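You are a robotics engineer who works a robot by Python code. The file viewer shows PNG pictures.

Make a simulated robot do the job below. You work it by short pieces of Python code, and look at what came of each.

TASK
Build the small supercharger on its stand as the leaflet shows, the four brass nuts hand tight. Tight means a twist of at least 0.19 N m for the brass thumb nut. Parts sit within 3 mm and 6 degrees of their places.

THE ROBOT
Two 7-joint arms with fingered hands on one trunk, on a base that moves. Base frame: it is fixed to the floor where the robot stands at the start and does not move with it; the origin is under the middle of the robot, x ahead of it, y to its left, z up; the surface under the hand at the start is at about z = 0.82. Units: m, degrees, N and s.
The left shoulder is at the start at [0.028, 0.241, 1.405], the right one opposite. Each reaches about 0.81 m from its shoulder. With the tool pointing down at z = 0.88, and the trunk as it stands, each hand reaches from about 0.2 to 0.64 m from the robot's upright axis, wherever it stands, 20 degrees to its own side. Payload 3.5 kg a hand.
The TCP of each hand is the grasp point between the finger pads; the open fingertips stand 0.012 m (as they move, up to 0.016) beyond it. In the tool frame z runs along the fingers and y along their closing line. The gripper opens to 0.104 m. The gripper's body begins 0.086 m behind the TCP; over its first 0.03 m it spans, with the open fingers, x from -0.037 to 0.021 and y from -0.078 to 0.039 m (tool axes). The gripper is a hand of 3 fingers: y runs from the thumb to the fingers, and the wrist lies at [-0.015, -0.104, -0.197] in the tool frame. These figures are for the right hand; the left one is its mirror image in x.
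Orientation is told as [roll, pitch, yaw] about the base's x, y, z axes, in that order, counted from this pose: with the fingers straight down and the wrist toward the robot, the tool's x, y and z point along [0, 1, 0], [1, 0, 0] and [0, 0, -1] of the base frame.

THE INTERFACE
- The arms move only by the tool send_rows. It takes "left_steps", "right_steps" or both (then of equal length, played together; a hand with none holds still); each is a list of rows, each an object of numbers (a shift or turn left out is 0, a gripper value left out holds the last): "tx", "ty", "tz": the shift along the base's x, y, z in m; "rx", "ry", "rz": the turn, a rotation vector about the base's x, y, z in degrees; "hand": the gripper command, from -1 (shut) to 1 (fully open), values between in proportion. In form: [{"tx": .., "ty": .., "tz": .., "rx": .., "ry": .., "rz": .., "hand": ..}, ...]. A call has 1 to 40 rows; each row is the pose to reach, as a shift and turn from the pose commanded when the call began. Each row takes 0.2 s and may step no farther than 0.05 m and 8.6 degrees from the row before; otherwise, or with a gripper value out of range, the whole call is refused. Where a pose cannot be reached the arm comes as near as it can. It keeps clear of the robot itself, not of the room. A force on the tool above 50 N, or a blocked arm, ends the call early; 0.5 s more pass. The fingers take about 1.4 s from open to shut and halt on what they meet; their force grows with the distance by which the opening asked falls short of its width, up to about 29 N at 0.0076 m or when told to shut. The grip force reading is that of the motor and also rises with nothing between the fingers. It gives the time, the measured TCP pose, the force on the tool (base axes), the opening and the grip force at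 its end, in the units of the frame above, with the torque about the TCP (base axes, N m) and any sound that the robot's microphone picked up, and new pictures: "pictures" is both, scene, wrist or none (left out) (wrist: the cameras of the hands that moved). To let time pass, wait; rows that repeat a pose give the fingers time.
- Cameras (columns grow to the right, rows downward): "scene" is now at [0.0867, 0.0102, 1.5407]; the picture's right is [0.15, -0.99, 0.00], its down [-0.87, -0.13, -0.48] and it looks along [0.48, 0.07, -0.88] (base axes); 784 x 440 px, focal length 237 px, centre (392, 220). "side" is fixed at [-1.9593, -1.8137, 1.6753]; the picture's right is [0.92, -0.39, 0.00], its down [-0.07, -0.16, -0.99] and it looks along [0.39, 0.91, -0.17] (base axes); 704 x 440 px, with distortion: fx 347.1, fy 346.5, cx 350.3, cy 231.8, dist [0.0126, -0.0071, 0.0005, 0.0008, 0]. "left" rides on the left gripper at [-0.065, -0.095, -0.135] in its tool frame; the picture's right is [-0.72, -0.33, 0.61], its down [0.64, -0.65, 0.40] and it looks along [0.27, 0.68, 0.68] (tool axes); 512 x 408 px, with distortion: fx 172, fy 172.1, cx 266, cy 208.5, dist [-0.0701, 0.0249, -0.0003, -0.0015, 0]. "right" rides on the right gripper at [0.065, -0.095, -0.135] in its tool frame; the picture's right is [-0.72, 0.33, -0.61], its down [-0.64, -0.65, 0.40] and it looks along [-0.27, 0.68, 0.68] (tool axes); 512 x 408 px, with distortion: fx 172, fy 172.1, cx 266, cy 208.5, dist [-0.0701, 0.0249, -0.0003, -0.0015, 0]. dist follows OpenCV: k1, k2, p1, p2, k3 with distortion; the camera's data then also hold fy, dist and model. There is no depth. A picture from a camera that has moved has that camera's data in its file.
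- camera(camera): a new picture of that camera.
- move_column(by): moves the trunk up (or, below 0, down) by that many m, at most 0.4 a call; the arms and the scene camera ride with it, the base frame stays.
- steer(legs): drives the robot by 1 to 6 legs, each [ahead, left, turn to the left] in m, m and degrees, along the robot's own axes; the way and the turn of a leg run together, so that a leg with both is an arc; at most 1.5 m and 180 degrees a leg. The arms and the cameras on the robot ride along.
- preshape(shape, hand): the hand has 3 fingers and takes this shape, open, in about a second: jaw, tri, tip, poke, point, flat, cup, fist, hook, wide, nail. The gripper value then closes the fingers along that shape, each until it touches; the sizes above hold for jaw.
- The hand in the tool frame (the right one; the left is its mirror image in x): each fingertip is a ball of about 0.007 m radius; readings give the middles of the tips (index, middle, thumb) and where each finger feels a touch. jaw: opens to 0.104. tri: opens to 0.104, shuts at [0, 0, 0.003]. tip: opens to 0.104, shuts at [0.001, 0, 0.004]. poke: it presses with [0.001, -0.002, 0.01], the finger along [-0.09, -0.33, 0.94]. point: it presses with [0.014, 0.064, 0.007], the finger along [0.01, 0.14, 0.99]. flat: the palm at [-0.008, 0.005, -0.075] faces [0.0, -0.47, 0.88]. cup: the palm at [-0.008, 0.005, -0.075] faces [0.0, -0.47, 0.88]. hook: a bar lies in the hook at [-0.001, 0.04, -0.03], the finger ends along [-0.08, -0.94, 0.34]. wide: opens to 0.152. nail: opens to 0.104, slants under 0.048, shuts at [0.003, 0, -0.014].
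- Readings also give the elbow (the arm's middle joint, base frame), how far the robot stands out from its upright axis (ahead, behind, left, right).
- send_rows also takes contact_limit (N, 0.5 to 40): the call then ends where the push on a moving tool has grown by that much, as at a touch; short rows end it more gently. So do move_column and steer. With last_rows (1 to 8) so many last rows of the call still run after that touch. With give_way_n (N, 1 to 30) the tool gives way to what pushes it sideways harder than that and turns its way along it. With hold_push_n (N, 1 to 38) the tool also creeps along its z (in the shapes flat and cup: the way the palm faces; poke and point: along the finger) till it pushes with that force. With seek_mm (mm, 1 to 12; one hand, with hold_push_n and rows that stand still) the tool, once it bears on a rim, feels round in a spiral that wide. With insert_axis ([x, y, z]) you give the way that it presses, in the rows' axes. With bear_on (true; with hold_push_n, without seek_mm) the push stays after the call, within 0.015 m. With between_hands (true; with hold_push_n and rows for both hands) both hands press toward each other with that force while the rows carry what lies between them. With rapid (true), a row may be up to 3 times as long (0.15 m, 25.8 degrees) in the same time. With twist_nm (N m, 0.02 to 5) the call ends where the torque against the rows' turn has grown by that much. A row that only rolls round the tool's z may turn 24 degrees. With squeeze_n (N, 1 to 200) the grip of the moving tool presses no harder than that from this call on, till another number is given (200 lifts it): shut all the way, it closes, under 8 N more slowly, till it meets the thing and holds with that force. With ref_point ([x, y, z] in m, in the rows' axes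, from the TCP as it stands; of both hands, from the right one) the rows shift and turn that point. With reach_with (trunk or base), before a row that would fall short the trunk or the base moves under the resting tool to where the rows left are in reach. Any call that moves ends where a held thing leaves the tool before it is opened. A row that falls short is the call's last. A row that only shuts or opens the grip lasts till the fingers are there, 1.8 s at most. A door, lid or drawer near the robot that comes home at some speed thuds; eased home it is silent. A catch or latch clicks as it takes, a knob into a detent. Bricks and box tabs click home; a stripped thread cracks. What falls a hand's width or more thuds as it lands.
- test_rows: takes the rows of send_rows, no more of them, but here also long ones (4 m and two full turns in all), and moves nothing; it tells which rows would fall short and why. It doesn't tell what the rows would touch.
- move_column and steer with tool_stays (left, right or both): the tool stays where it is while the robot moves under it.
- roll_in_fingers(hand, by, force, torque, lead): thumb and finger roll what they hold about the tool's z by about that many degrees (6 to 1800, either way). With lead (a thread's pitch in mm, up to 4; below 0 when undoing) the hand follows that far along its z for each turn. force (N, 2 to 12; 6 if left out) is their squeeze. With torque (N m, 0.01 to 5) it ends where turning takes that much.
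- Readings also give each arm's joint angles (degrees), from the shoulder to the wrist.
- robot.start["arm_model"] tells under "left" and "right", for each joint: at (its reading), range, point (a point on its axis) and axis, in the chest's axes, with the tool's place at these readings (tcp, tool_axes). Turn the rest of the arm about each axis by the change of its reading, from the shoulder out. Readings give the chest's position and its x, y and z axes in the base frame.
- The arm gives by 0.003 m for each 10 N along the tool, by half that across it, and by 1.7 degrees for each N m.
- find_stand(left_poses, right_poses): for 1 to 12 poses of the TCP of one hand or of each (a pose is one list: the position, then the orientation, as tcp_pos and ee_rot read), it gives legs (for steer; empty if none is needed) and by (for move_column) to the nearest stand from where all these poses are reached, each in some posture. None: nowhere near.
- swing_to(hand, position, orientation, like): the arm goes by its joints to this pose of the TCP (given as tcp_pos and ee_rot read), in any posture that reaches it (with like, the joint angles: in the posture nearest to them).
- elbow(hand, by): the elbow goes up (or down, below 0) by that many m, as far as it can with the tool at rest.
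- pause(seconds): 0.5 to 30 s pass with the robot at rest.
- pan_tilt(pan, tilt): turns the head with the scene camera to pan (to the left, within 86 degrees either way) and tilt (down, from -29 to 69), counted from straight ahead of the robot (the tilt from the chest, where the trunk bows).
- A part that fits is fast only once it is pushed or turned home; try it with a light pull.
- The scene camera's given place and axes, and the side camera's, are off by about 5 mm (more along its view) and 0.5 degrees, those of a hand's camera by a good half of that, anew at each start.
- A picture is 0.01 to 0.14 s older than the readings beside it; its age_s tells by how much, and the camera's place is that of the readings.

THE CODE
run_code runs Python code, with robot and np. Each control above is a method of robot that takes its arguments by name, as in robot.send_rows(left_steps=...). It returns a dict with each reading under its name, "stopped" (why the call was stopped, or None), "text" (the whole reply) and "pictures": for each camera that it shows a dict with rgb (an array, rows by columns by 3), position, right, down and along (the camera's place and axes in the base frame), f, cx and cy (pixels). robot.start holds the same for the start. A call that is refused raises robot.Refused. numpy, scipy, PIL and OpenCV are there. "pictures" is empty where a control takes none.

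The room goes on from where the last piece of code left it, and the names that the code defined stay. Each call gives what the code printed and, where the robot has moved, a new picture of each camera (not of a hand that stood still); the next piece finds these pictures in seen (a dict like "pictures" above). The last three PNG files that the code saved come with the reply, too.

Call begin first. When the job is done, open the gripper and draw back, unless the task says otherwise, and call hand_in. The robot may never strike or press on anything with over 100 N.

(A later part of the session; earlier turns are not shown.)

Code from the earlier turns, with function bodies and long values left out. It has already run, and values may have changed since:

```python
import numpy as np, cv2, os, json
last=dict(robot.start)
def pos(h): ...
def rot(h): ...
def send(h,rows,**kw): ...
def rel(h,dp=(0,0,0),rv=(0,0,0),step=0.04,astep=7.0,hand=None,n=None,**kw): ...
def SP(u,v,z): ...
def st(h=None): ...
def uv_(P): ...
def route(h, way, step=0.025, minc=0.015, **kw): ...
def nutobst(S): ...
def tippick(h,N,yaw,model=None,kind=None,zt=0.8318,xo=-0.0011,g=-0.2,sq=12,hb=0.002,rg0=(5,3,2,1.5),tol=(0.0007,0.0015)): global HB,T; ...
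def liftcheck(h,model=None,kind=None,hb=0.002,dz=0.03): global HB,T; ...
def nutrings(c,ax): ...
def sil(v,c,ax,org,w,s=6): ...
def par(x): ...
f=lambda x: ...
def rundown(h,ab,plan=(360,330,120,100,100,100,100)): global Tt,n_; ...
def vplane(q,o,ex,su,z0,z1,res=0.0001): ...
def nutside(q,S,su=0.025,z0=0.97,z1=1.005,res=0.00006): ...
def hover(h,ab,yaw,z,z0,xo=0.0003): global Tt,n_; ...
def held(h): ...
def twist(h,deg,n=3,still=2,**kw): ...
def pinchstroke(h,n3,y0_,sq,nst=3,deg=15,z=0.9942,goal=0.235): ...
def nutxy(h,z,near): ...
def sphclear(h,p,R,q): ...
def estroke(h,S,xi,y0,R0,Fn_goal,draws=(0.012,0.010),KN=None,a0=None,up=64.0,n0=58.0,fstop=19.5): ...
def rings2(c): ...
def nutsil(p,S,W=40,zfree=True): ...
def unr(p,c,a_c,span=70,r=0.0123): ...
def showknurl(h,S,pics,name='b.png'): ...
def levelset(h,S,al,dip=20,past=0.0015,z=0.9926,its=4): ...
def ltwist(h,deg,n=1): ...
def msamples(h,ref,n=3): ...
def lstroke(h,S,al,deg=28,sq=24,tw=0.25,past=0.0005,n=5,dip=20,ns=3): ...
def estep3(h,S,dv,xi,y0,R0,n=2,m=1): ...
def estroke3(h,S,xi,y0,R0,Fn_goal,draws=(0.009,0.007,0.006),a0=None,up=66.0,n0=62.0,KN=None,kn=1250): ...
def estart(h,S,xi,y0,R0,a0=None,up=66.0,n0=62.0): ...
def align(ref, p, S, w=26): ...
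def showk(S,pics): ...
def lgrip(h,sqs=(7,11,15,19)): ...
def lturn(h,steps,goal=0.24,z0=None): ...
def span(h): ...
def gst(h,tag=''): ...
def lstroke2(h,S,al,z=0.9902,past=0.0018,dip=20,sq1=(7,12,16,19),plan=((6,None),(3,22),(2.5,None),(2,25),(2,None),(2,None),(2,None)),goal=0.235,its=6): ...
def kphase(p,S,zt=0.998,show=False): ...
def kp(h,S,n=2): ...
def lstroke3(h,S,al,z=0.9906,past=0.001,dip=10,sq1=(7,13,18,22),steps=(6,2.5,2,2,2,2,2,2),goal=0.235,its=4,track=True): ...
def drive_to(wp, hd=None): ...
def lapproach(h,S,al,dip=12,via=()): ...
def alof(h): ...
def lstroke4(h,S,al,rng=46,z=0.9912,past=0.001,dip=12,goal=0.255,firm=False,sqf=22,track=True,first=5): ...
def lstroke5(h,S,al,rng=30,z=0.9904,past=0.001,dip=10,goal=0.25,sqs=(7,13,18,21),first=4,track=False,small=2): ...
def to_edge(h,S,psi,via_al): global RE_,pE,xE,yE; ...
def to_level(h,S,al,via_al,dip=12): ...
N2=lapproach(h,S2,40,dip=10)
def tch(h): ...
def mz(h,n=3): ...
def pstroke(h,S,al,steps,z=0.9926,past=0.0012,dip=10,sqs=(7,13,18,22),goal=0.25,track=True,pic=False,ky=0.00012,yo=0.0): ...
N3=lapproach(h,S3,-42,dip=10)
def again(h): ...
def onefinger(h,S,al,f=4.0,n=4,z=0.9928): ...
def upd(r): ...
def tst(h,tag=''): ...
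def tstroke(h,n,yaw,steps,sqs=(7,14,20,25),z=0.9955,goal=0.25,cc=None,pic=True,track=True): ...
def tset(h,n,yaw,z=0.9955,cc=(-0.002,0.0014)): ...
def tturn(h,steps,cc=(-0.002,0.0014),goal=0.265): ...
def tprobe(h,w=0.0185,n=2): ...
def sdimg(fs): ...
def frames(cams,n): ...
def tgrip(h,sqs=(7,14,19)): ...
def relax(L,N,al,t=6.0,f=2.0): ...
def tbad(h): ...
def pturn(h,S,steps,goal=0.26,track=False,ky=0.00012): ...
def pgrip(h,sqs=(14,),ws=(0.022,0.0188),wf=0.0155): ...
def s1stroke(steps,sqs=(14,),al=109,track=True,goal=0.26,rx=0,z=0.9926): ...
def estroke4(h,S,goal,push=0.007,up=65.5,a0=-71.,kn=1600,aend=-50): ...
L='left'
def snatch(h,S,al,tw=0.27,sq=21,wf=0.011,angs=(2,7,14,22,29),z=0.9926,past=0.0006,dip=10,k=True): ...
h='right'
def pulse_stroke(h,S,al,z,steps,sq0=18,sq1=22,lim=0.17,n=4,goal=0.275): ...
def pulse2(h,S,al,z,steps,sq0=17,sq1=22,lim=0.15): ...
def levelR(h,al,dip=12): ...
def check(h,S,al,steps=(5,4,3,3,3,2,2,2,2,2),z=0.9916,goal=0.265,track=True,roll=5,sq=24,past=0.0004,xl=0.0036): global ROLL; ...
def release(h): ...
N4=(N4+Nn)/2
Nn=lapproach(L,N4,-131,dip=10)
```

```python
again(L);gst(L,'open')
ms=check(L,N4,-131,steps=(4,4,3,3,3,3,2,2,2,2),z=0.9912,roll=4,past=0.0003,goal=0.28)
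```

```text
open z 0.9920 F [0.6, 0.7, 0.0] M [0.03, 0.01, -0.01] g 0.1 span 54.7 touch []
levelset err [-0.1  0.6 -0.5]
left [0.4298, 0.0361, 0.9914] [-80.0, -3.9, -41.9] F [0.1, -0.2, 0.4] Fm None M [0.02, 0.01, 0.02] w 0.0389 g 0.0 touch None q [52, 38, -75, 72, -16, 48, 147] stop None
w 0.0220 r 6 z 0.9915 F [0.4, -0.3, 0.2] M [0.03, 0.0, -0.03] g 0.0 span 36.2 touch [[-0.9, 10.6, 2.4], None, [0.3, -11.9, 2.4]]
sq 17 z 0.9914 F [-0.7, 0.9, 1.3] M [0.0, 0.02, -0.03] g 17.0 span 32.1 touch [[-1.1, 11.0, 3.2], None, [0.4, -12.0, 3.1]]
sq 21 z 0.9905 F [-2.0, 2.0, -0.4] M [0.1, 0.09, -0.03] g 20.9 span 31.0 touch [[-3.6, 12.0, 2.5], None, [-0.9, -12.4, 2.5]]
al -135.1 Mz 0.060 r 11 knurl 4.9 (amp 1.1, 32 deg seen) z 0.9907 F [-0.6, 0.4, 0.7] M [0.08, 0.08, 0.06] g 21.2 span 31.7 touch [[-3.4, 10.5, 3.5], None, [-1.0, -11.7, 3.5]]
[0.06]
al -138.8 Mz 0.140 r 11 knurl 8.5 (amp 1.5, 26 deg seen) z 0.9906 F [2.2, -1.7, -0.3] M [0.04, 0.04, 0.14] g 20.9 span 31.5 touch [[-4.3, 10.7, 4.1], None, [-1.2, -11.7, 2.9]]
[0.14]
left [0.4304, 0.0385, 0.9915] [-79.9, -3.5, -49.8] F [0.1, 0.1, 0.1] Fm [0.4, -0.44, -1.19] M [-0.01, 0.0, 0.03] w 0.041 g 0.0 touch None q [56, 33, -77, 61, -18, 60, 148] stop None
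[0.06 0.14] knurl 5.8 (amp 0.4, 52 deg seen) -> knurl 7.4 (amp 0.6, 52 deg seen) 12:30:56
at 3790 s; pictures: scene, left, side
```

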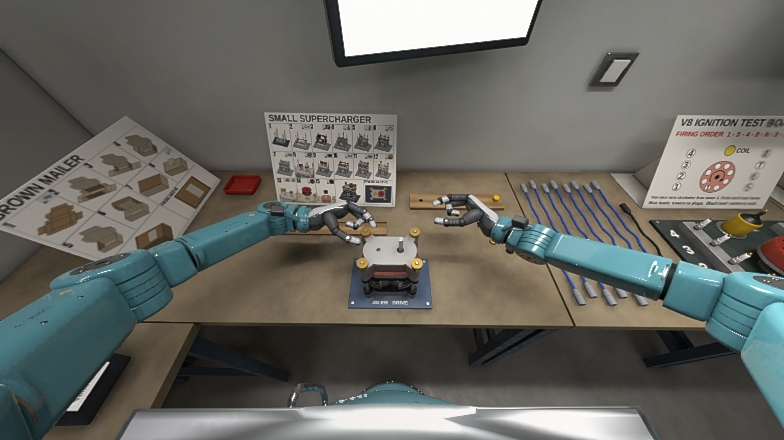

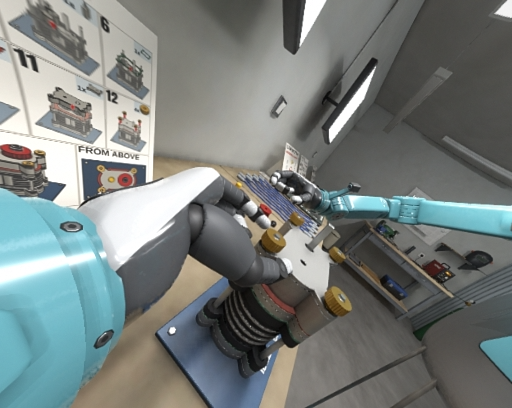

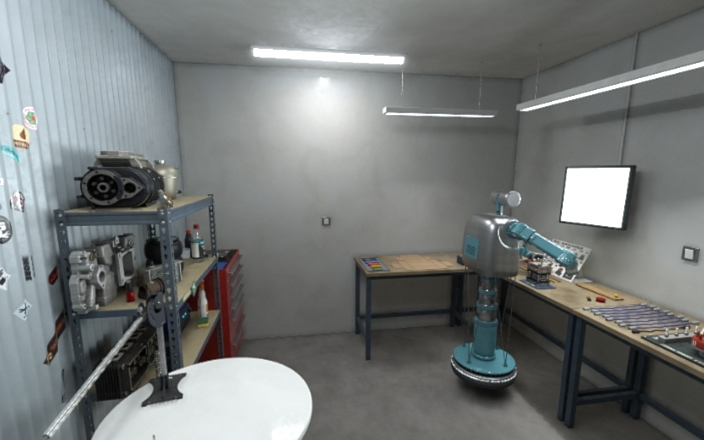

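```python
again(L)
ms=check(L,N4,-142,steps=(4,3,3,2,2,2),z=0.9909,roll=3.5,past=0.0003,goal=0.28)
```

```text
levelset err [ 0.2  0.5 -0.4]
left [0.4312, 0.036, 0.9916] [-80.2, -3.7, -52.6] F [-0.5, 0.2, 0.3] Fm None M [-0.03, -0.01, -0.05] w 0.0409 g 0.0 touch None q [57, 30, -78, 56, -18, 65, 148] stop None
w 0.0220 r 5 z 0.9916 F [-0.8, 0.7, 0.2] M [0.0, -0.01, -0.01] g 7.9 span 34.2 touch [[-0.5, 11.5, 2.8], None, [-0.3, -12.2, 3.1]]
sq 17 z 0.9914 F [-0.8, 0.4, 0.3] M [0.01, 0.03, 0.0] g 16.9 span 32.8 touch [[-2.1, 10.8, 2.8], None, [0.3, -11.6, 2.1]]
sq 21 z 0.9917 F [-0.8, 0.5, 0.0] M [-0.02, -0.03, 0.05] g 21.0 span 31.6 touch [[-1.3, 11.9, 2.4], None, [-0.9, -12.3, 1.8]]
al -145.7 Mz 0.090 r 10 knurl 7.4 (amp 1.4, 30 deg seen) z 0.9919 F [-1.6, 0.1, 0.2] M [0.01, 0.04, 0.09] g 20.7 span 32.1 touch [[-1.2, 11.3, 2.5], None, [0.0, -11.8, 2.0]]
[0.09]
al -148.6 Mz 0.180 r 10 knurl 8.9 (amp 1.0, 29 deg seen) z 0.9918 F [1.6, -2.6, 0.4] M [0.01, 0.01, 0.18] g 20.7 span 32.4 touch [[-0.2, 12.3, 4.5], None, [-0.1, -12.2, 1.9]]
[0.18]
24 N z 0.9926 F [1.0, -2.8, 1.6] M [-0.06, -0.04, 0.17] g 24.4 span 30.7 touch [[-1.9, 11.8, 3.6], None, [-0.4, -12.4, 0.5]]
al -151.4 Mz 0.240 r 11 knurl 7.5 (amp 1.3, 27 deg seen) z 0.9909 F [-1.1, -2.5, 1.3] M [-0.01, 0.05, 0.24] g 23.9 span 31.1 touch [[-1.0, 12.2, 3.8], None, [0.0, -11.7, 1.8]]
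[0.24]
al -153.4 Mz 0.300 r 11 knurl 7.7 (amp 1.8, 27 deg seen) z 0.9912 F [-0.9, -1.0, -1.2] M [-0.06, 0.05, 0.3] g 24.4 span 31.1 touch [[-1.5, 11.4, 4.1], None, [-0.6, -12.8, 2.3]]
[0.3]
al -155.3 Mz 0.290 r 15 knurl 10.3 (amp 1.4, 26 deg seen) z 0.9911 F [-2.6, -1.4, -0.3] M [-0.04, 0.03, 0.29] g 23.6 span 31.1 touch [[-0.5, 11.6, 3.3], None, [0.6, -12.9, 1.8]]
[0.29]
left [0.4296, 0.0357, 0.9932] [-80.1, -3.4, -66.7] F [0.8, 0.1, 0.4] Fm [-0.32, -0.41, -0.02] M [0.02, 0.0, 0.0] w 0.0433 g 0.0 touch None q [64, 11, -81, 19, -21, 94, 144] stop None
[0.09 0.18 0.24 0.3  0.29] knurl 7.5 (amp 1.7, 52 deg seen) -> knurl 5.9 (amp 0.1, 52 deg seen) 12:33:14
at 3804 s; pictures: scene, left, side
```

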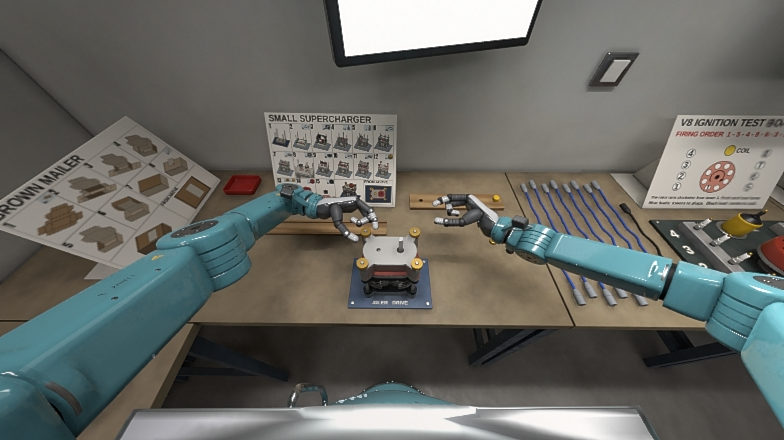

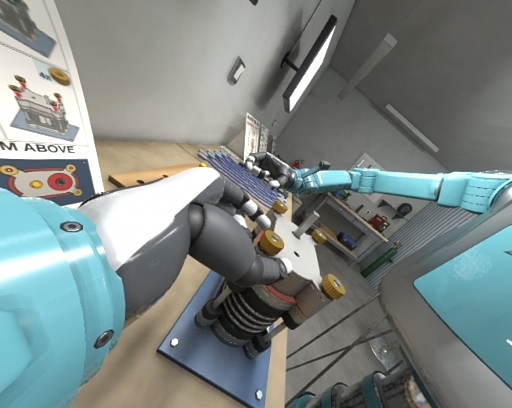

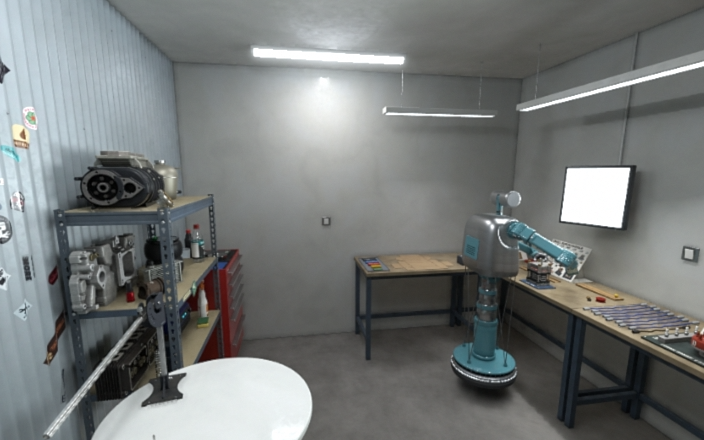

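```python
rel(L,-rot(L)[:,2]*0.025+np.array([0,0,0.003]));st(L)
ok=route(L,[(SP(-0.12,0.08,1.02),levelR(L,-130,10)),(SP(-0.20,0.04,1.03),levelR(L,-80,10))],step=0.025,minc=0.015);st(L)
ok2=route(h,[(SP(0.20,0.04,1.03),levelR(h,50,10))],step=0.025,minc=0.015);st(h)
print(ok,ok2,uv_(pos(L)),uv_(pos(h)))
```

```text
>> left hand out of reach, approached as far as the arm can: row 1 (row 1: the arm is stretched; short by 0.023 m and 0.0 degrees) |
left [0.4328, 0.0386, 0.9942] [-80.2, -3.6, -66.6] F [-0.4, 0.1, 0.0] Fm None M [0.03, 0.03, -0.03] w 0.0434 g 0.1 touch None q [65, 6, -81, 9, -22, 99, 142] stop None
reach? [0.448 0.054 1.003] 0.013 [ 65.   7. -68.   5. -31.  99. 143.]
reach? [0.464 0.07  1.011] 0.028 [ 64.  10. -48.   5. -47.  97. 146.]
reach? [0.479 0.086 1.02 ] 0.042 [ 63.  12. -27.   5. -64.  96. 148.]
reach? [0.475 0.103 1.022] 0.067 [ 60.  13.  -6.   5. -80.  95. 147.]
reach? [0.471 0.121 1.024] 0.091 [ 58.  14.  11.   5. -91.  95. 145.]
reach? [0.467 0.138 1.026] 0.114 [ 55.  16.  26.   5. -98.  94. 143.]
reach? [0.463 0.156 1.028] 0.136 [  51.   16.   40.    5. -104.   94.  139.]
reach? [0.459 0.173 1.03 ] 0.156 [  47.   16.   54.    5. -107.   93.  134.]
worst (0.023, 'nuts', 0, array([0.448, 0.054, 1.003]))
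NOT MOVED
left [0.4328, 0.0386, 0.9942] [-80.2, -3.6, -66.6] F [-0.4, 0.1, 0.0] Fm None M [0.03, 0.03, -0.03] w 0.0434 g 0.1 touch None q [65, 6, -81, 9, -22, 99, 142] stop None
worst (0.079, 'nuts', 1, array([ 0.419, -0.172,  1.011]))
right [0.3653, -0.2153, 1.0297] [79.9, -0.2, -40.1] F [0.0, 1.3, 0.2] Fm None M [0.0, 0.01, -0.01] w 0.0409 g 0.1 touch None q [-13, 37, -6, 122, 41, -14, 76] stop None
False True [-0.0631  0.0458  0.9941] [0.1994 0.0387 1.0297]
at 3806 s; pictures: scene, right, side
```

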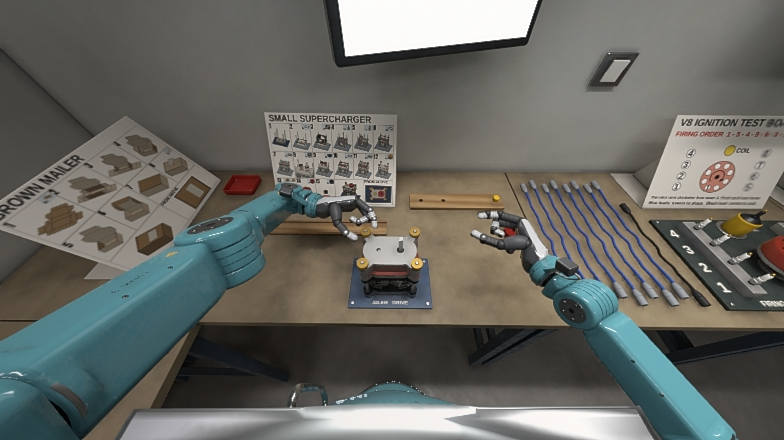

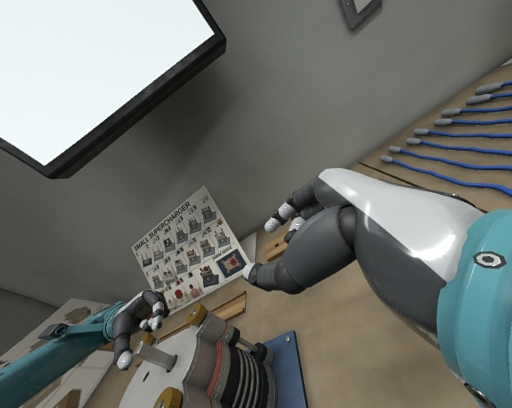

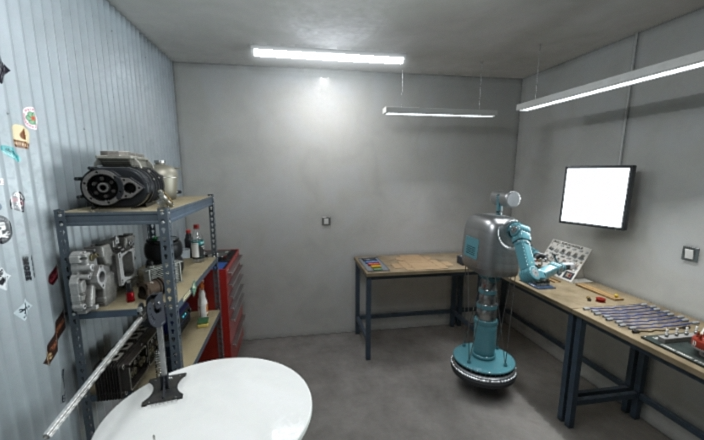

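```python
send(L,[{'tz':0.004,'rz':5},{'tz':0.010,'rz':12},{'tz':0.018,'rz':19},{'tz':0.025,'rz':26}]);st(L)
ok=route(L,[(SP(-0.11,0.07,1.03),levelR(L,-120,10)),(SP(-0.20,0.04,1.03),levelR(L,-80,10))],step=0.025,minc=0.012);st(L)
print(ok,uv_(pos(L)),uv_(pos(h)))
```

```text
left [0.4346, 0.0381, 1.0179] [-80.0, -3.4, -40.3] F [0.0, 0.6, -0.2] Fm None M [-0.01, -0.04, -0.03] w 0.0433 g 0.1 touch None q [53, 42, -74, 78, -17, 44, 151] stop None
worst (0.037, 'nuts', 1, array([0.451, 0.058, 1.024]))
goto err [ 0.0014  0.0032 -0.003 ] [-0.   0.1  0.2]
left [0.4569, 0.1734, 1.0282] [-79.9, 0.3, 9.7] F [0.0, 0.0, -0.1] Fm None M [-0.03, 0.02, 0.02] w 0.0433 g 0.2 touch None q [-6, 53, -19, 118, 0, -4, 128] stop None
True [-0.1999  0.0381  1.0282] [0.1993 0.0388 1.0297]
at 3810 s; pictures: scene, left, side
```

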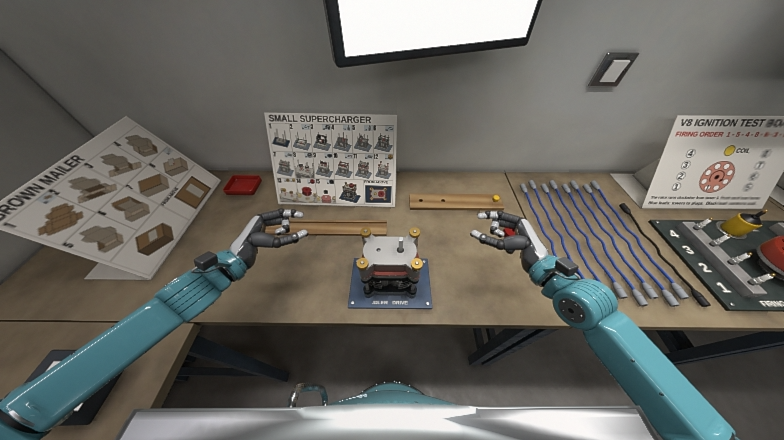

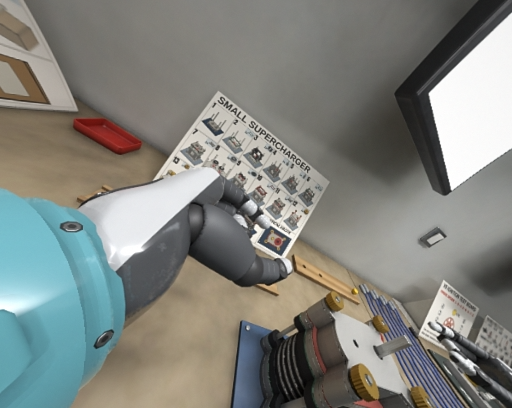

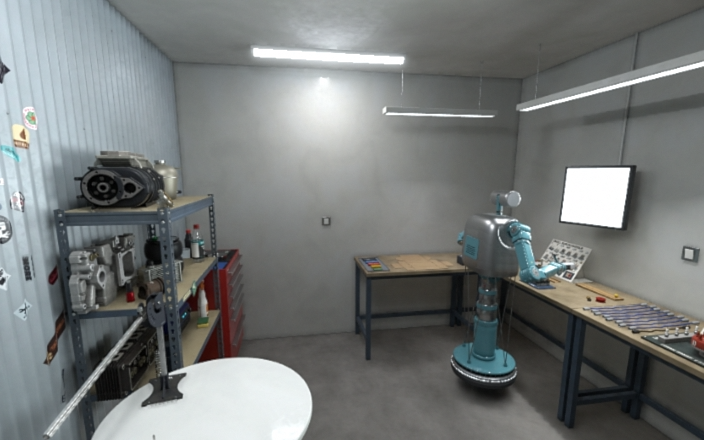

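```python
drive_to([SP(0,-0.60,0)]);st(L);st(h)
print(N2,N3)
Nn=lapproach(h,N2,40,dip=10);print(Nn)
```

```text
[-0.2063, 0.1278, -12.8] [-0.0024 -0.5967  0.    ] None
left [0.279, 0.2245, 1.0294] [-80.1, 0.2, 10.0] F [-0.1, 0.0, -0.3] Fm None M [0.01, 0.01, 0.0] w 0.0433 g 0.1 touch None q [-6, 53, -18, 118, 0, -4, 128] stop None
right [0.1866, -0.1657, 1.0289] [80.2, 0.1, -40.1] F [1.1, -0.9, 0.7] Fm None M [0.03, 0.0, -0.01] w 0.0409 g 0.1 touch None q [-13, 37, -6, 122, 42, -14, 76] stop None
[ 0.3195 -0.0591  0.998 ] [0.346  0.0536 0.998 ]
worst (0.04, 'nuts', 0, array([ 0.286, -0.088,  1.001]))
right [0.2866, -0.0868, 1.002] [80.2, -0.3, -49.9] F [0.4, -0.3, 0.2] Fm None M [-0.01, -0.02, 0.02] w 0.0409 g 0.0 touch None q [0, 1, -9, 108, 15, -22, 69] stop None
pos [ 0.32   -0.0588  0.998 ] yaw 90.00 tilt(x,y) 0.00 0.00 uv [ 57.6 -41.5] n [48] mad 0.33 sd [0.33 0.19]
nominal [ 0.3195 -0.0591  0.998 ]
[ 0.32   -0.0588  0.998 ]
at 3813 s; pictures: scene, right, left, side, a.png
```

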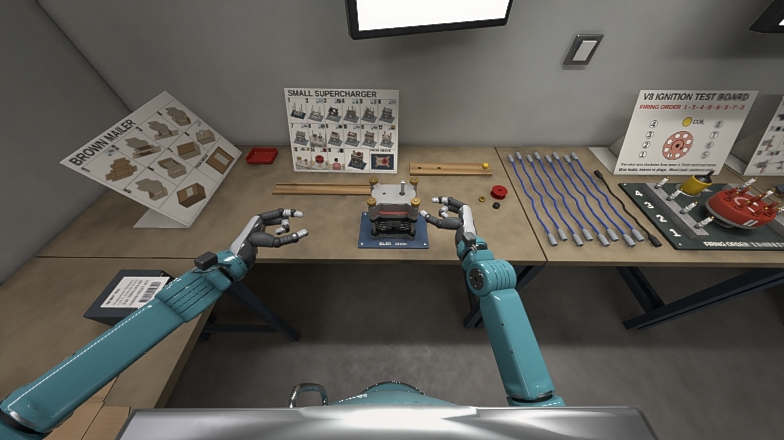

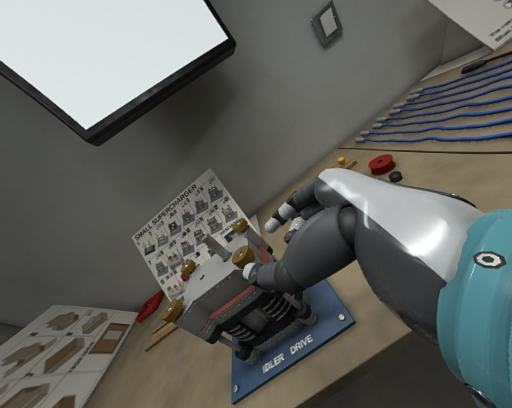

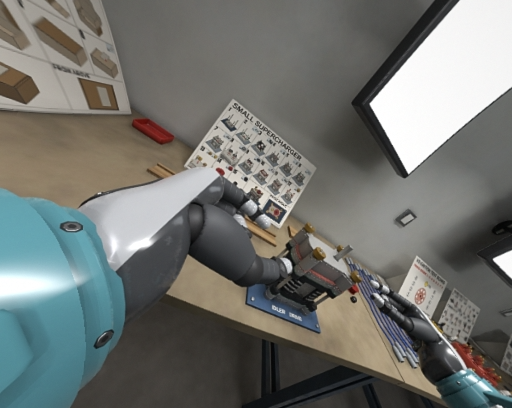

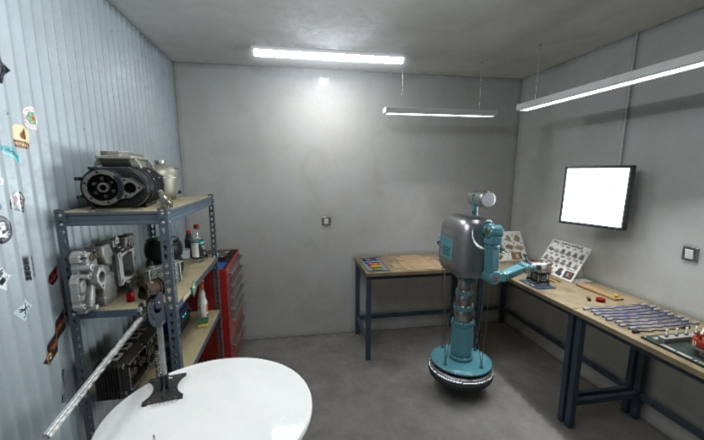

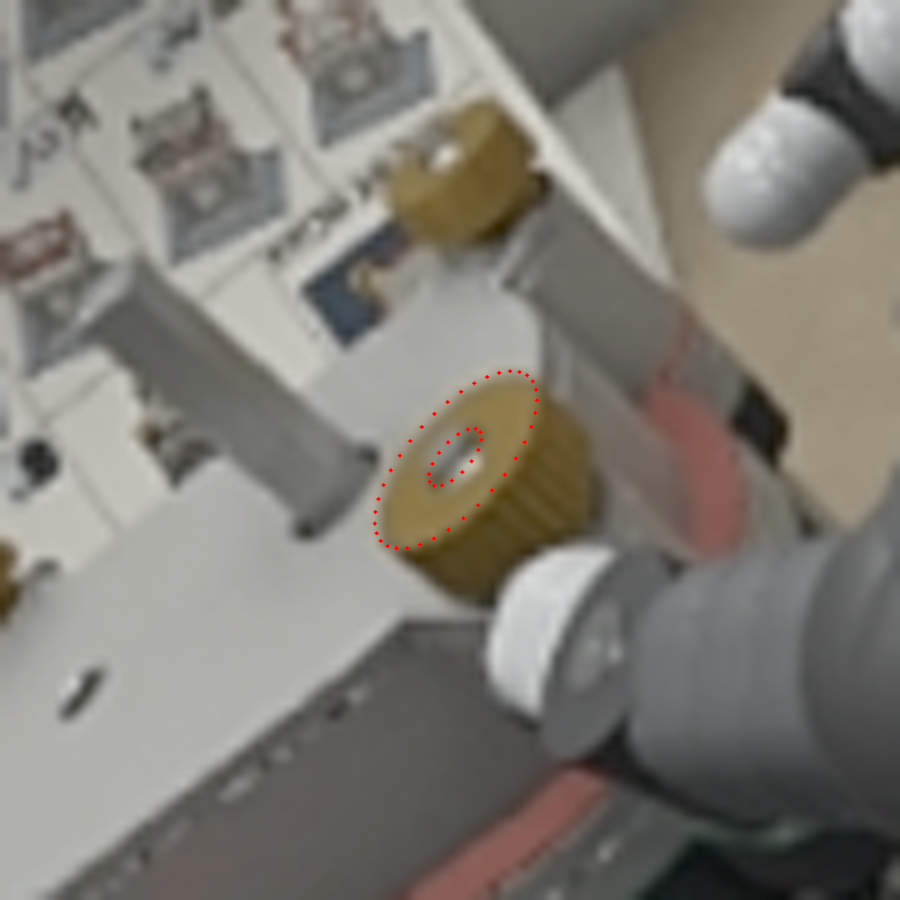

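```python
N2=(N2+Nn)/2
ms=check(h,N2,38,steps=(5,4,3,3,3,2,2,2,2,2),z=0.9912,roll=4,past=0.0003,goal=0.27)
```

```text
levelset err [ 0.1 -0.2  0.2]
right [0.3166, -0.0597, 0.9918] [80.0, -4.2, -51.3] F [0.0, 0.4, -0.5] Fm None M [-0.01, -0.01, -0.03] w 0.0409 g 0.0 touch None q [5, -2, -14, 99, -2, -15, 81] stop None
w 0.0220 r 5 z 0.9915 F [-0.3, -0.4, 0.1] M [-0.03, 0.0, -0.02] g 0.1 span 38.7 touch []
w 0.0188 r 9 z 0.9915 F [-0.5, 1.2, -1.2] M [0.0, -0.02, -0.01] g 8.1 span 32.3 touch [[0.9, 12.1, 3.8], None, [0.1, -12.2, 2.1]]
sq 17 z 0.9914 F [-0.4, 0.8, 0.5] M [-0.01, -0.01, -0.05] g 16.8 span 32.3 touch [[1.0, 12.2, 4.2], None, [-0.3, -11.7, 2.8]]
sq 21 z 0.9914 F [0.3, -0.3, 0.1] M [0.0, 0.01, -0.06] g 21.2 span 32.3 touch [[1.0, 11.4, 4.2], None, [-0.3, -12.3, 1.3]]
al 32.9 Mz 0.050 r 10 knurl 5.9 (amp 1.6, 32 deg seen) z 0.9910 F [-2.7, 0.4, -0.4] M [0.06, 0.0, 0.05] g 20.8 span 30.8 touch [[0.0, 12.4, 3.9], None, [-0.2, -11.1, 1.7]]
[0.05]
al 28.9 Mz 0.070 r 10 knurl 7.5 (amp 1.4, 33 deg seen) z 0.9916 F [-0.5, 1.4, 0.0] M [0.03, 0.06, 0.07] g 21.0 span 31.7 touch [[-0.3, 12.7, 3.9], None, [0.4, -9.8, 2.0]]
[0.07]
al 26.1 Mz 0.030 r 8 knurl 9.4 (amp 0.7, 29 deg seen) z 0.9895 F [-3.7, 1.5, -0.3] M [0.19, 0.12, 0.03] g 20.9 span 32.7 touch [[9.6, 12.0, 4.3], None, [1.5, -11.2, 3.2]]
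[0.03]
right [0.3158, -0.0599, 0.9912] [80.1, -4.1, -63.2] F [-0.3, -0.4, -0.3] Fm [-0.37, -0.12, -0.81] M [0.03, -0.01, 0.03] w 0.0388 g 0.0 touch None q [7, 2, -27, 98, -58, -30, 141] stop None
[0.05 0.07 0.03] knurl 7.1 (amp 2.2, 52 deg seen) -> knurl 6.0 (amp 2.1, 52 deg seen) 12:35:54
at 3826 s; pictures: scene, right, side
```

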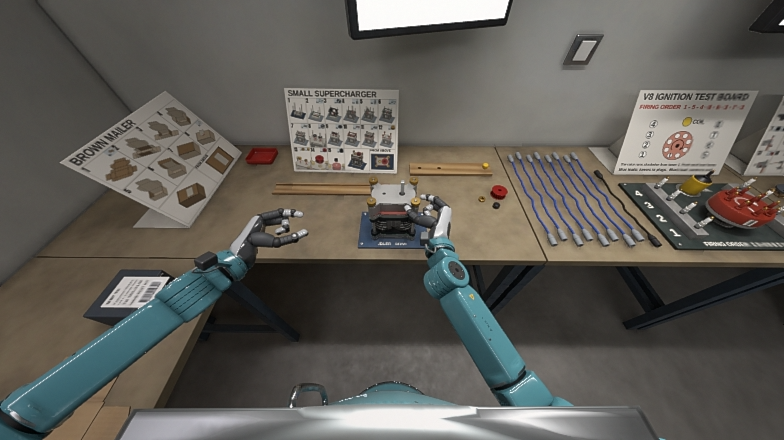

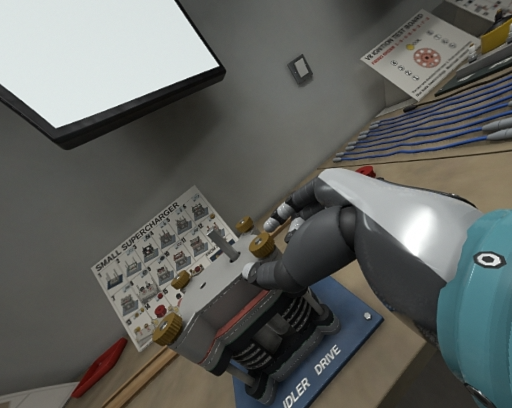

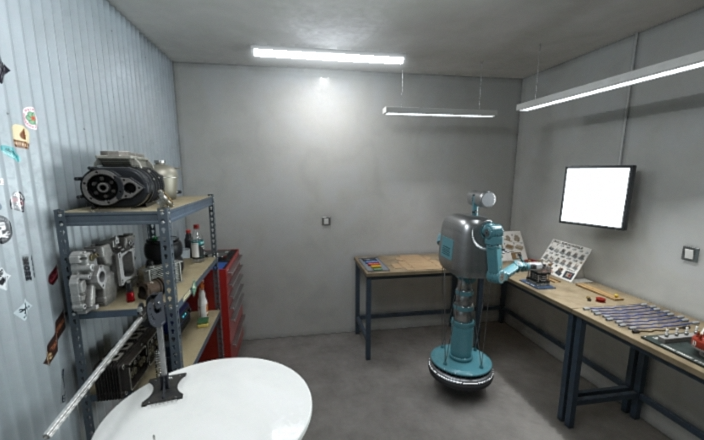

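```python
again(h)
ms=check(h,N2,22,steps=(4,4,3,3,2,2,2,2),z=0.9908,roll=5,past=0.0003,goal=0.27)
```

```text
levelset err [ 0.1 -0.3  0.1]
right [0.3166, -0.0592, 0.9916] [79.9, -5.0, -66.9] F [0.2, 0.1, -0.4] Fm None M [-0.02, -0.01, -0.02] w 0.0391 g 0.0 touch None q [6, -1, -27, 97, -65, -32, 144] stop None
w 0.0220 r 7 z 0.9915 F [0.7, 0.0, -0.3] M [0.0, 0.03, -0.02] g 2.3 span 34.4 touch [[-0.3, 11.6, 3.2], None, [-0.4, -12.0, 2.9]]
sq 17 z 0.9914 F [0.3, -0.3, -0.7] M [-0.03, 0.02, 0.03] g 16.9 span 31.1 touch [[-0.1, 11.5, 2.6], None, [-0.1, -11.4, 3.0]]
sq 21 z 0.9914 F [-0.4, 0.0, 0.0] M [0.01, -0.03, 0.06] g 21.1 span 31.1 touch [[0.1, 12.3, 3.3], None, [-0.4, -10.8, 3.4]]
al 18.4 Mz 0.120 r 11 knurl 7.2 (amp 0.9, 31 deg seen) z 0.9913 F [-0.9, 0.7, 0.3] M [0.02, 0.0, 0.12] g 20.9 span 31.5 touch [[0.3, 12.7, 3.1], None, [-0.8, -10.7, 2.8]]
[0.12]
al 14.4 Mz 0.230 r 9 knurl 9.9 (amp 1.9, 31 deg seen) z 0.9902 F [-1.0, 1.7, -0.3] M [0.06, 0.05, 0.23] g 21.0 span 31.5 touch [[-0.2, 13.8, 3.0], None, [-0.3, -11.5, 3.4]]
[0.23]
24 N z 0.9903 F [-1.1, 1.6, 0.7] M [0.0, 0.06, 0.18] g 23.6 span 30.9 touch [[0.0, 13.1, 2.8], None, [0.1, -11.4, 2.9]]
al 11.7 Mz 0.300 r 9 knurl 10.8 (amp 1.6, 32 deg seen) z 0.9923 F [-1.0, 0.5, -0.5] M [0.02, 0.01, 0.3] g 24.2 span 32.1 touch [[0.0, 13.3, 3.4], None, [-1.0, -11.1, 3.5]]
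[0.3]
al 9.1 Mz 0.420 r 9 knurl 9.2 (amp 0.7, 31 deg seen) z 0.9924 F [1.7, 1.2, 0.6] M [0.09, 0.05, 0.42] g 23.9 span 32.3 touch [[-0.1, 14.0, 2.4], None, [-1.1, -10.4, 2.7]]
[0.42]
right [0.315, -0.0585, 0.9922] [80.1, -4.5, -80.8] F [0.2, -0.5, 0.5] Fm [-0.11, 0.58, 0.24] M [0.01, 0.02, 0.03] w 0.0403 g 0.2 touch None q [21, 7, -52, 91, -65, -69, 162] stop None
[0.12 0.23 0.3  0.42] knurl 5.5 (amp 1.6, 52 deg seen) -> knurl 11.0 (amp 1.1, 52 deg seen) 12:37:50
at 3841 s; pictures: scene, right, side
```

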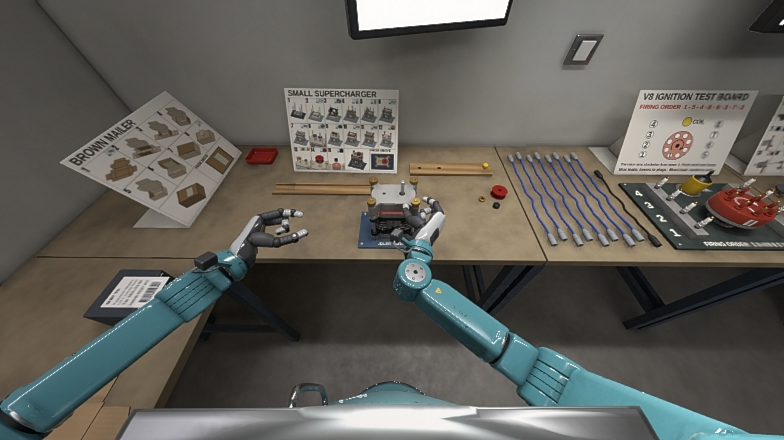

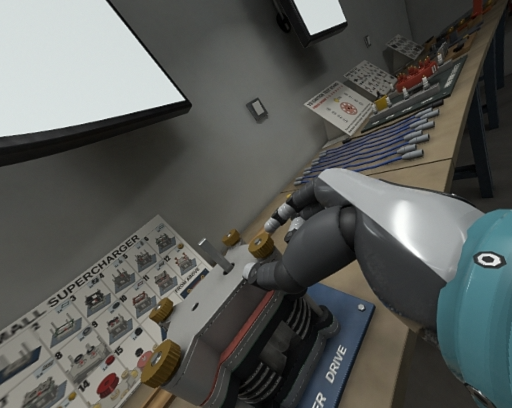

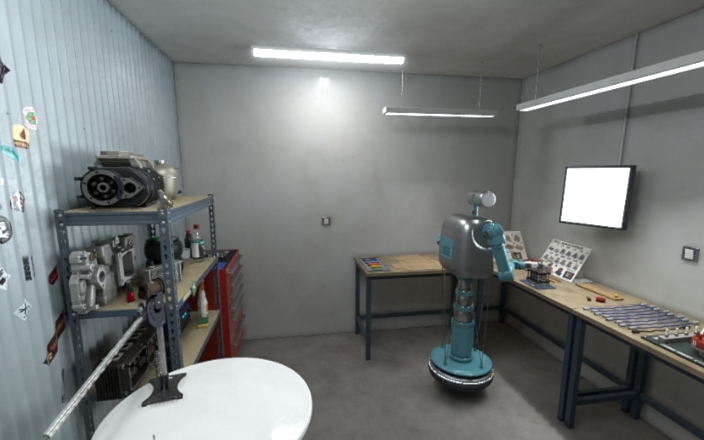

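```python
print(last['text'][-900:])
rel(h,-rot(h)[:,2]*0.03+np.array([0,0,0.004]));st(h)
ok=route(h,[(SP(0.12,-0.12,1.01),levelR(h,30,10)),(SP(0.20,-0.12,1.03),levelR(h,40,10))],step=0.025,minc=0.015);st(h)
Nn=lapproach(L,N3,-46,dip=10);print(Nn)
```

```text
117.7, 0.4, -4.0, 128.0]
left_elbow: [-0.065, 0.5815, 1.094]
right_tcp_pos: [0.315, -0.0585, 0.9922]
right_ee_rot: [80.1, -4.5, -80.8]
right_wrist_force: [0.2, -0.5, 0.5]
right_mean force: [-0.11, 0.58, 0.24]
right_moment: [0.01, 0.02, 0.03]
right_width: 0.0403
right_finger_force: 0.2
right_shape: tip
right_fingertips: [[0.001, 0.0275, 0.004], [-0.0091, -0.004, -0.0475], [0.0001, -0.0279, 0.0031]]
right_joint angles: [20.6, 7.2, -51.5, 91.4, -64.7, -68.6, 161.8]
right_elbow: [-0.1173, -0.1551, 0.9998]
right joints allow a turn about the tool's z of: [60.0, -360.0]
trunk travel left (down, up): [-0.381, 0.373]
robot x, y, heading: [-0.2069, 0.1271, -12.3]
stands out: [0.576, 0.24, 0.554, 0.324]
chest position: [-0.1824, 0.1197, 1.2866]
chest axes: [[0.9737, -0.2162, -0.072], [0.2168, 0.9762, 0.0], [0.0703, -0.0156, 0.9974]]
head pan, tilt: [0.0, 50.0]
stops so far: 3, the hardest at 61 N
right [0.2856, -0.064, 1.001] [80.0, -4.5, -80.8] F [-0.3, -0.4, -0.7] Fm None M [-0.02, 0.0, 0.0] w 0.0403 g 0.0 touch None q [16, 10, -52, 100, -65, -70, 159] stop None
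worst (0.061, 'nuts', 1, array([ 0.257, -0.083,  1.006]))
right [0.2109, -0.1802, 1.0301] [80.0, -0.3, -49.8] F [0.1, 0.5, -1.9] Fm None M [0.0, 0.0, -0.02] w 0.0403 g 0.1 touch None q [-4, 47, -22, 121, -32, -23, 156] stop None
worst (0.04, 'nuts', 0, array([0.315, 0.086, 1.001]))
left [0.3153, 0.0844, 1.0027] [-80.1, 0.2, 44.3] F [0.0, 0.3, -0.4] Fm None M [-0.02, 0.05, 0.02] w 0.0433 g 0.1 touch None q [7, 9, -38, 106, -58, -49, 149] stop None
pos [0.3477 0.053  0.998 ] yaw 90.00 tilt(x,y) 0.00 0.00 uv [-57.6 -40.4] n [48] mad 0.25 sd [0.18 0.14]
nominal [0.346  0.0536 0.998 ]
[0.3477 0.053  0.998 ]
at 3846 s; pictures: scene, right, left, side, a.png
```

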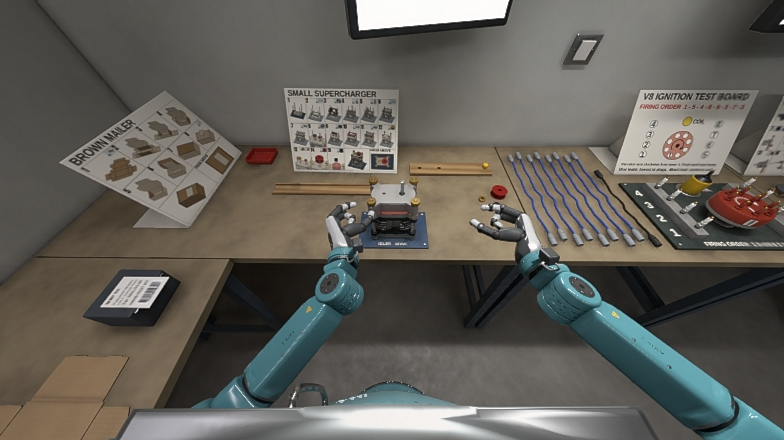

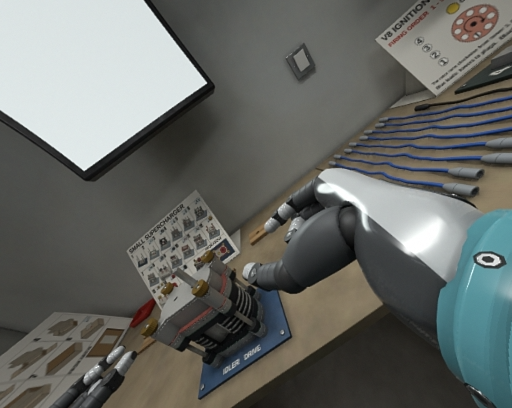

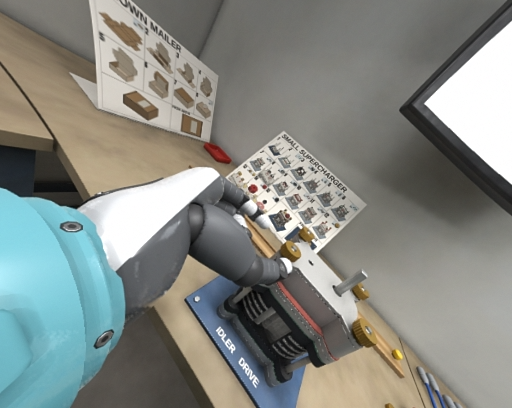

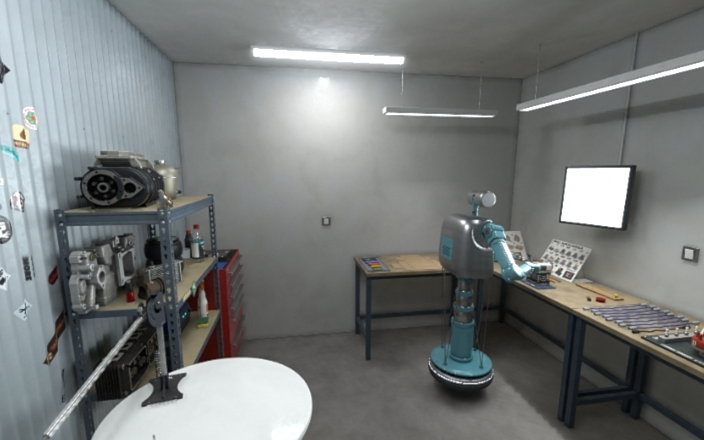

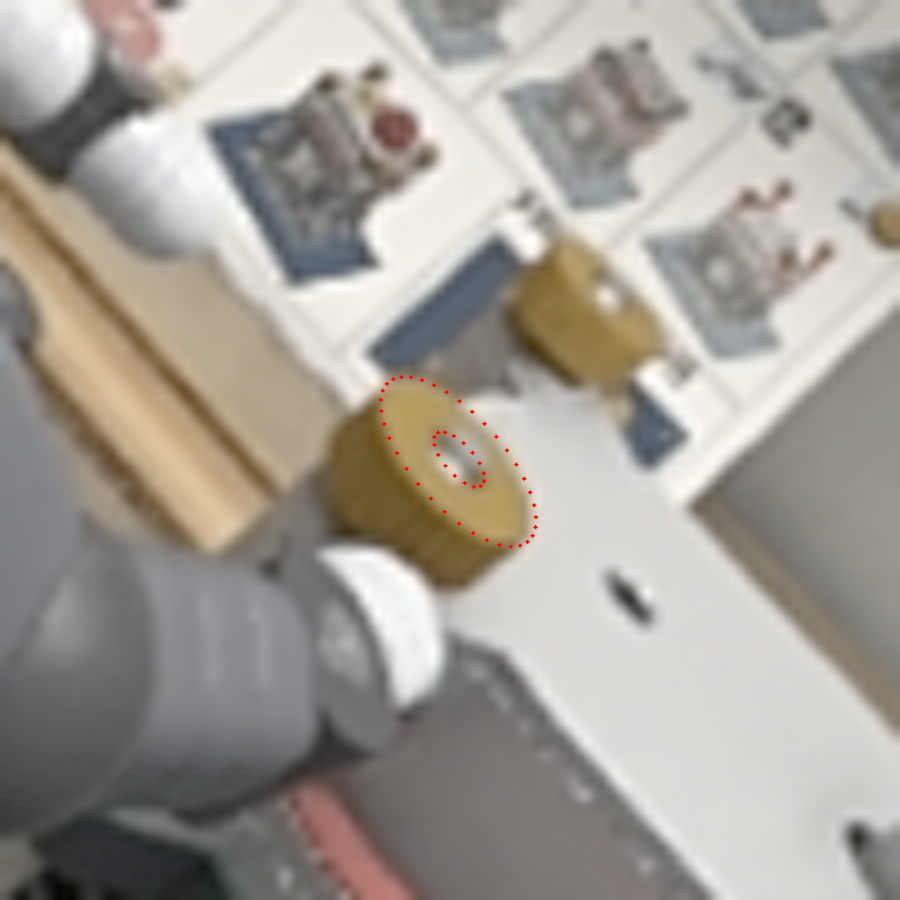

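```python
N3b=N3*0.4+Nn*0.6
ms=check(L,N3b,-47,steps=(4,4,3,3,2,2,2,2,2,2),z=0.9910,roll=4.5,past=0.0003,goal=0.26)
```

```text
levelset err [-0.2  0.1 -0.6]
left [0.345, 0.0556, 0.9918] [-79.9, -4.5, 42.5] F [0.2, -1.0, 0.0] Fm None M [0.03, 0.01, -0.01] w 0.0433 g 0.0 touch None q [13, 6, -39, 95, -64, -45, 153] stop None
w 0.0220 r 5 z 0.9915 F [-1.1, 0.1, 0.6] M [-0.01, 0.0, 0.01] g 4.9 span 34.2 touch [[-1.1, 11.9, 1.4], None, [0.8, -12.2, 4.5]]
sq 17 z 0.9935 F [-0.3, -0.3, 0.6] M [-0.03, 0.03, -0.04] g 17.0 span 31.6 touch [[0.1, 11.6, 1.9], None, [0.1, -10.9, 2.7]]
sq 21 z 0.9937 F [-0.6, -1.0, -0.2] M [-0.02, 0.0, -0.04] g 21.0 span 31.6 touch [[-1.1, 11.2, 2.9], None, [-0.3, -11.2, 3.1]]
al -50.6 Mz -0.010 r 8 knurl 4.8 (amp 1.8, 28 deg seen) z 0.9935 F [-1.7, -1.5, 0.0] M [-0.06, 0.02, -0.01] g 20.8 span 32.2 touch [[-1.2, 11.2, 2.2], None, [0.3, -12.3, 2.6]]
[-0.01]
al -54.7 Mz 0.090 r 9 knurl 6.5 (amp 1.9, 26 deg seen) z 0.9927 F [-0.8, -1.2, -0.1] M [0.01, 0.0, 0.09] g 21.1 span 32.6 touch [[-1.0, 10.8, 3.6], None, [0.5, -11.4, 4.1]]
[0.09]
al -57.4 Mz 0.170 r 8 knurl 6.4 (amp 1.9, 24 deg seen) z 0.9926 F [-0.3, 0.0, -0.1] M [0.0, 0.05, 0.17] g 21.2 span 32.0 touch [[-2.5, 10.9, 3.4], None, [-1.5, -12.0, 3.3]]
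[0.17]
24 N z 0.9932 F [0.0, -1.5, -0.3] M [-0.03, 0.06, 0.11] g 23.8 span 32.2 touch [[-2.8, 10.8, 2.8], None, [-0.2, -12.4, 3.2]]
al -60.4 Mz 0.170 r 8 knurl 5.4 (amp 2.1, 20 deg seen) z 0.9932 F [1.2, -2.9, -0.7] M [-0.06, 0.01, 0.17] g 23.7 span 32.4 touch [[-2.7, 10.9, 3.4], None, [0.0, -12.8, 1.5]]
[0.17]
al -62.1 Mz 0.160 r 8 knurl 7.2 (amp 2.2, 20 deg seen) z 0.9932 F [1.3, -2.5, -0.3] M [-0.03, -0.01, 0.16] g 24.1 span 32.4 touch [[-3.2, 10.7, 3.9], None, [-1.4, -12.5, 1.0]]
[0.16]
al -64.3 Mz 0.230 r 9 knurl 7.3 (amp 1.9, 19 deg seen) z 0.9924 F [2.7, -1.6, -0.5] M [-0.03, 0.04, 0.23] g 24.5 span 32.4 touch [[-3.1, 11.3, 3.6], None, [-0.9, -12.7, 1.8]]
[0.23]
al -65.9 Mz 0.290 r 10 knurl 7.8 (amp 1.8, 18 deg seen) z 0.9922 F [-0.2, -1.0, 0.4] M [-0.02, 0.02, 0.29] g 24.1 span 32.0 touch [[-2.6, 10.8, 3.8], None, [-0.5, -13.2, 1.7]]
[0.29]
al -67.9 Mz 0.300 r 10 knurl 7.1 (amp 2.2, 19 deg seen) z 0.9916 F [0.5, -2.5, -0.6] M [-0.02, -0.04, 0.3] g 23.8 span 31.4 touch [[-3.3, 10.8, 4.0], None, [-2.0, -13.2, 1.8]]
[0.3]
left [0.3458, 0.0576, 0.9907] [-79.8, -4.5, 20.7] F [0.1, 0.3, 0.1] Fm [0.67, -0.26, 0.18] M [-0.04, -0.02, -0.01] w 0.0389 g 0.1 touch None q [19, 22, -42, 97, -43, -24, 150] stop None
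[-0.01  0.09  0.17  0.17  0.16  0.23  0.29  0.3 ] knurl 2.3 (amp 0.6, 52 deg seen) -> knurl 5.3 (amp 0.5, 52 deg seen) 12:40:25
at 3863 s; pictures: scene, left, side
```

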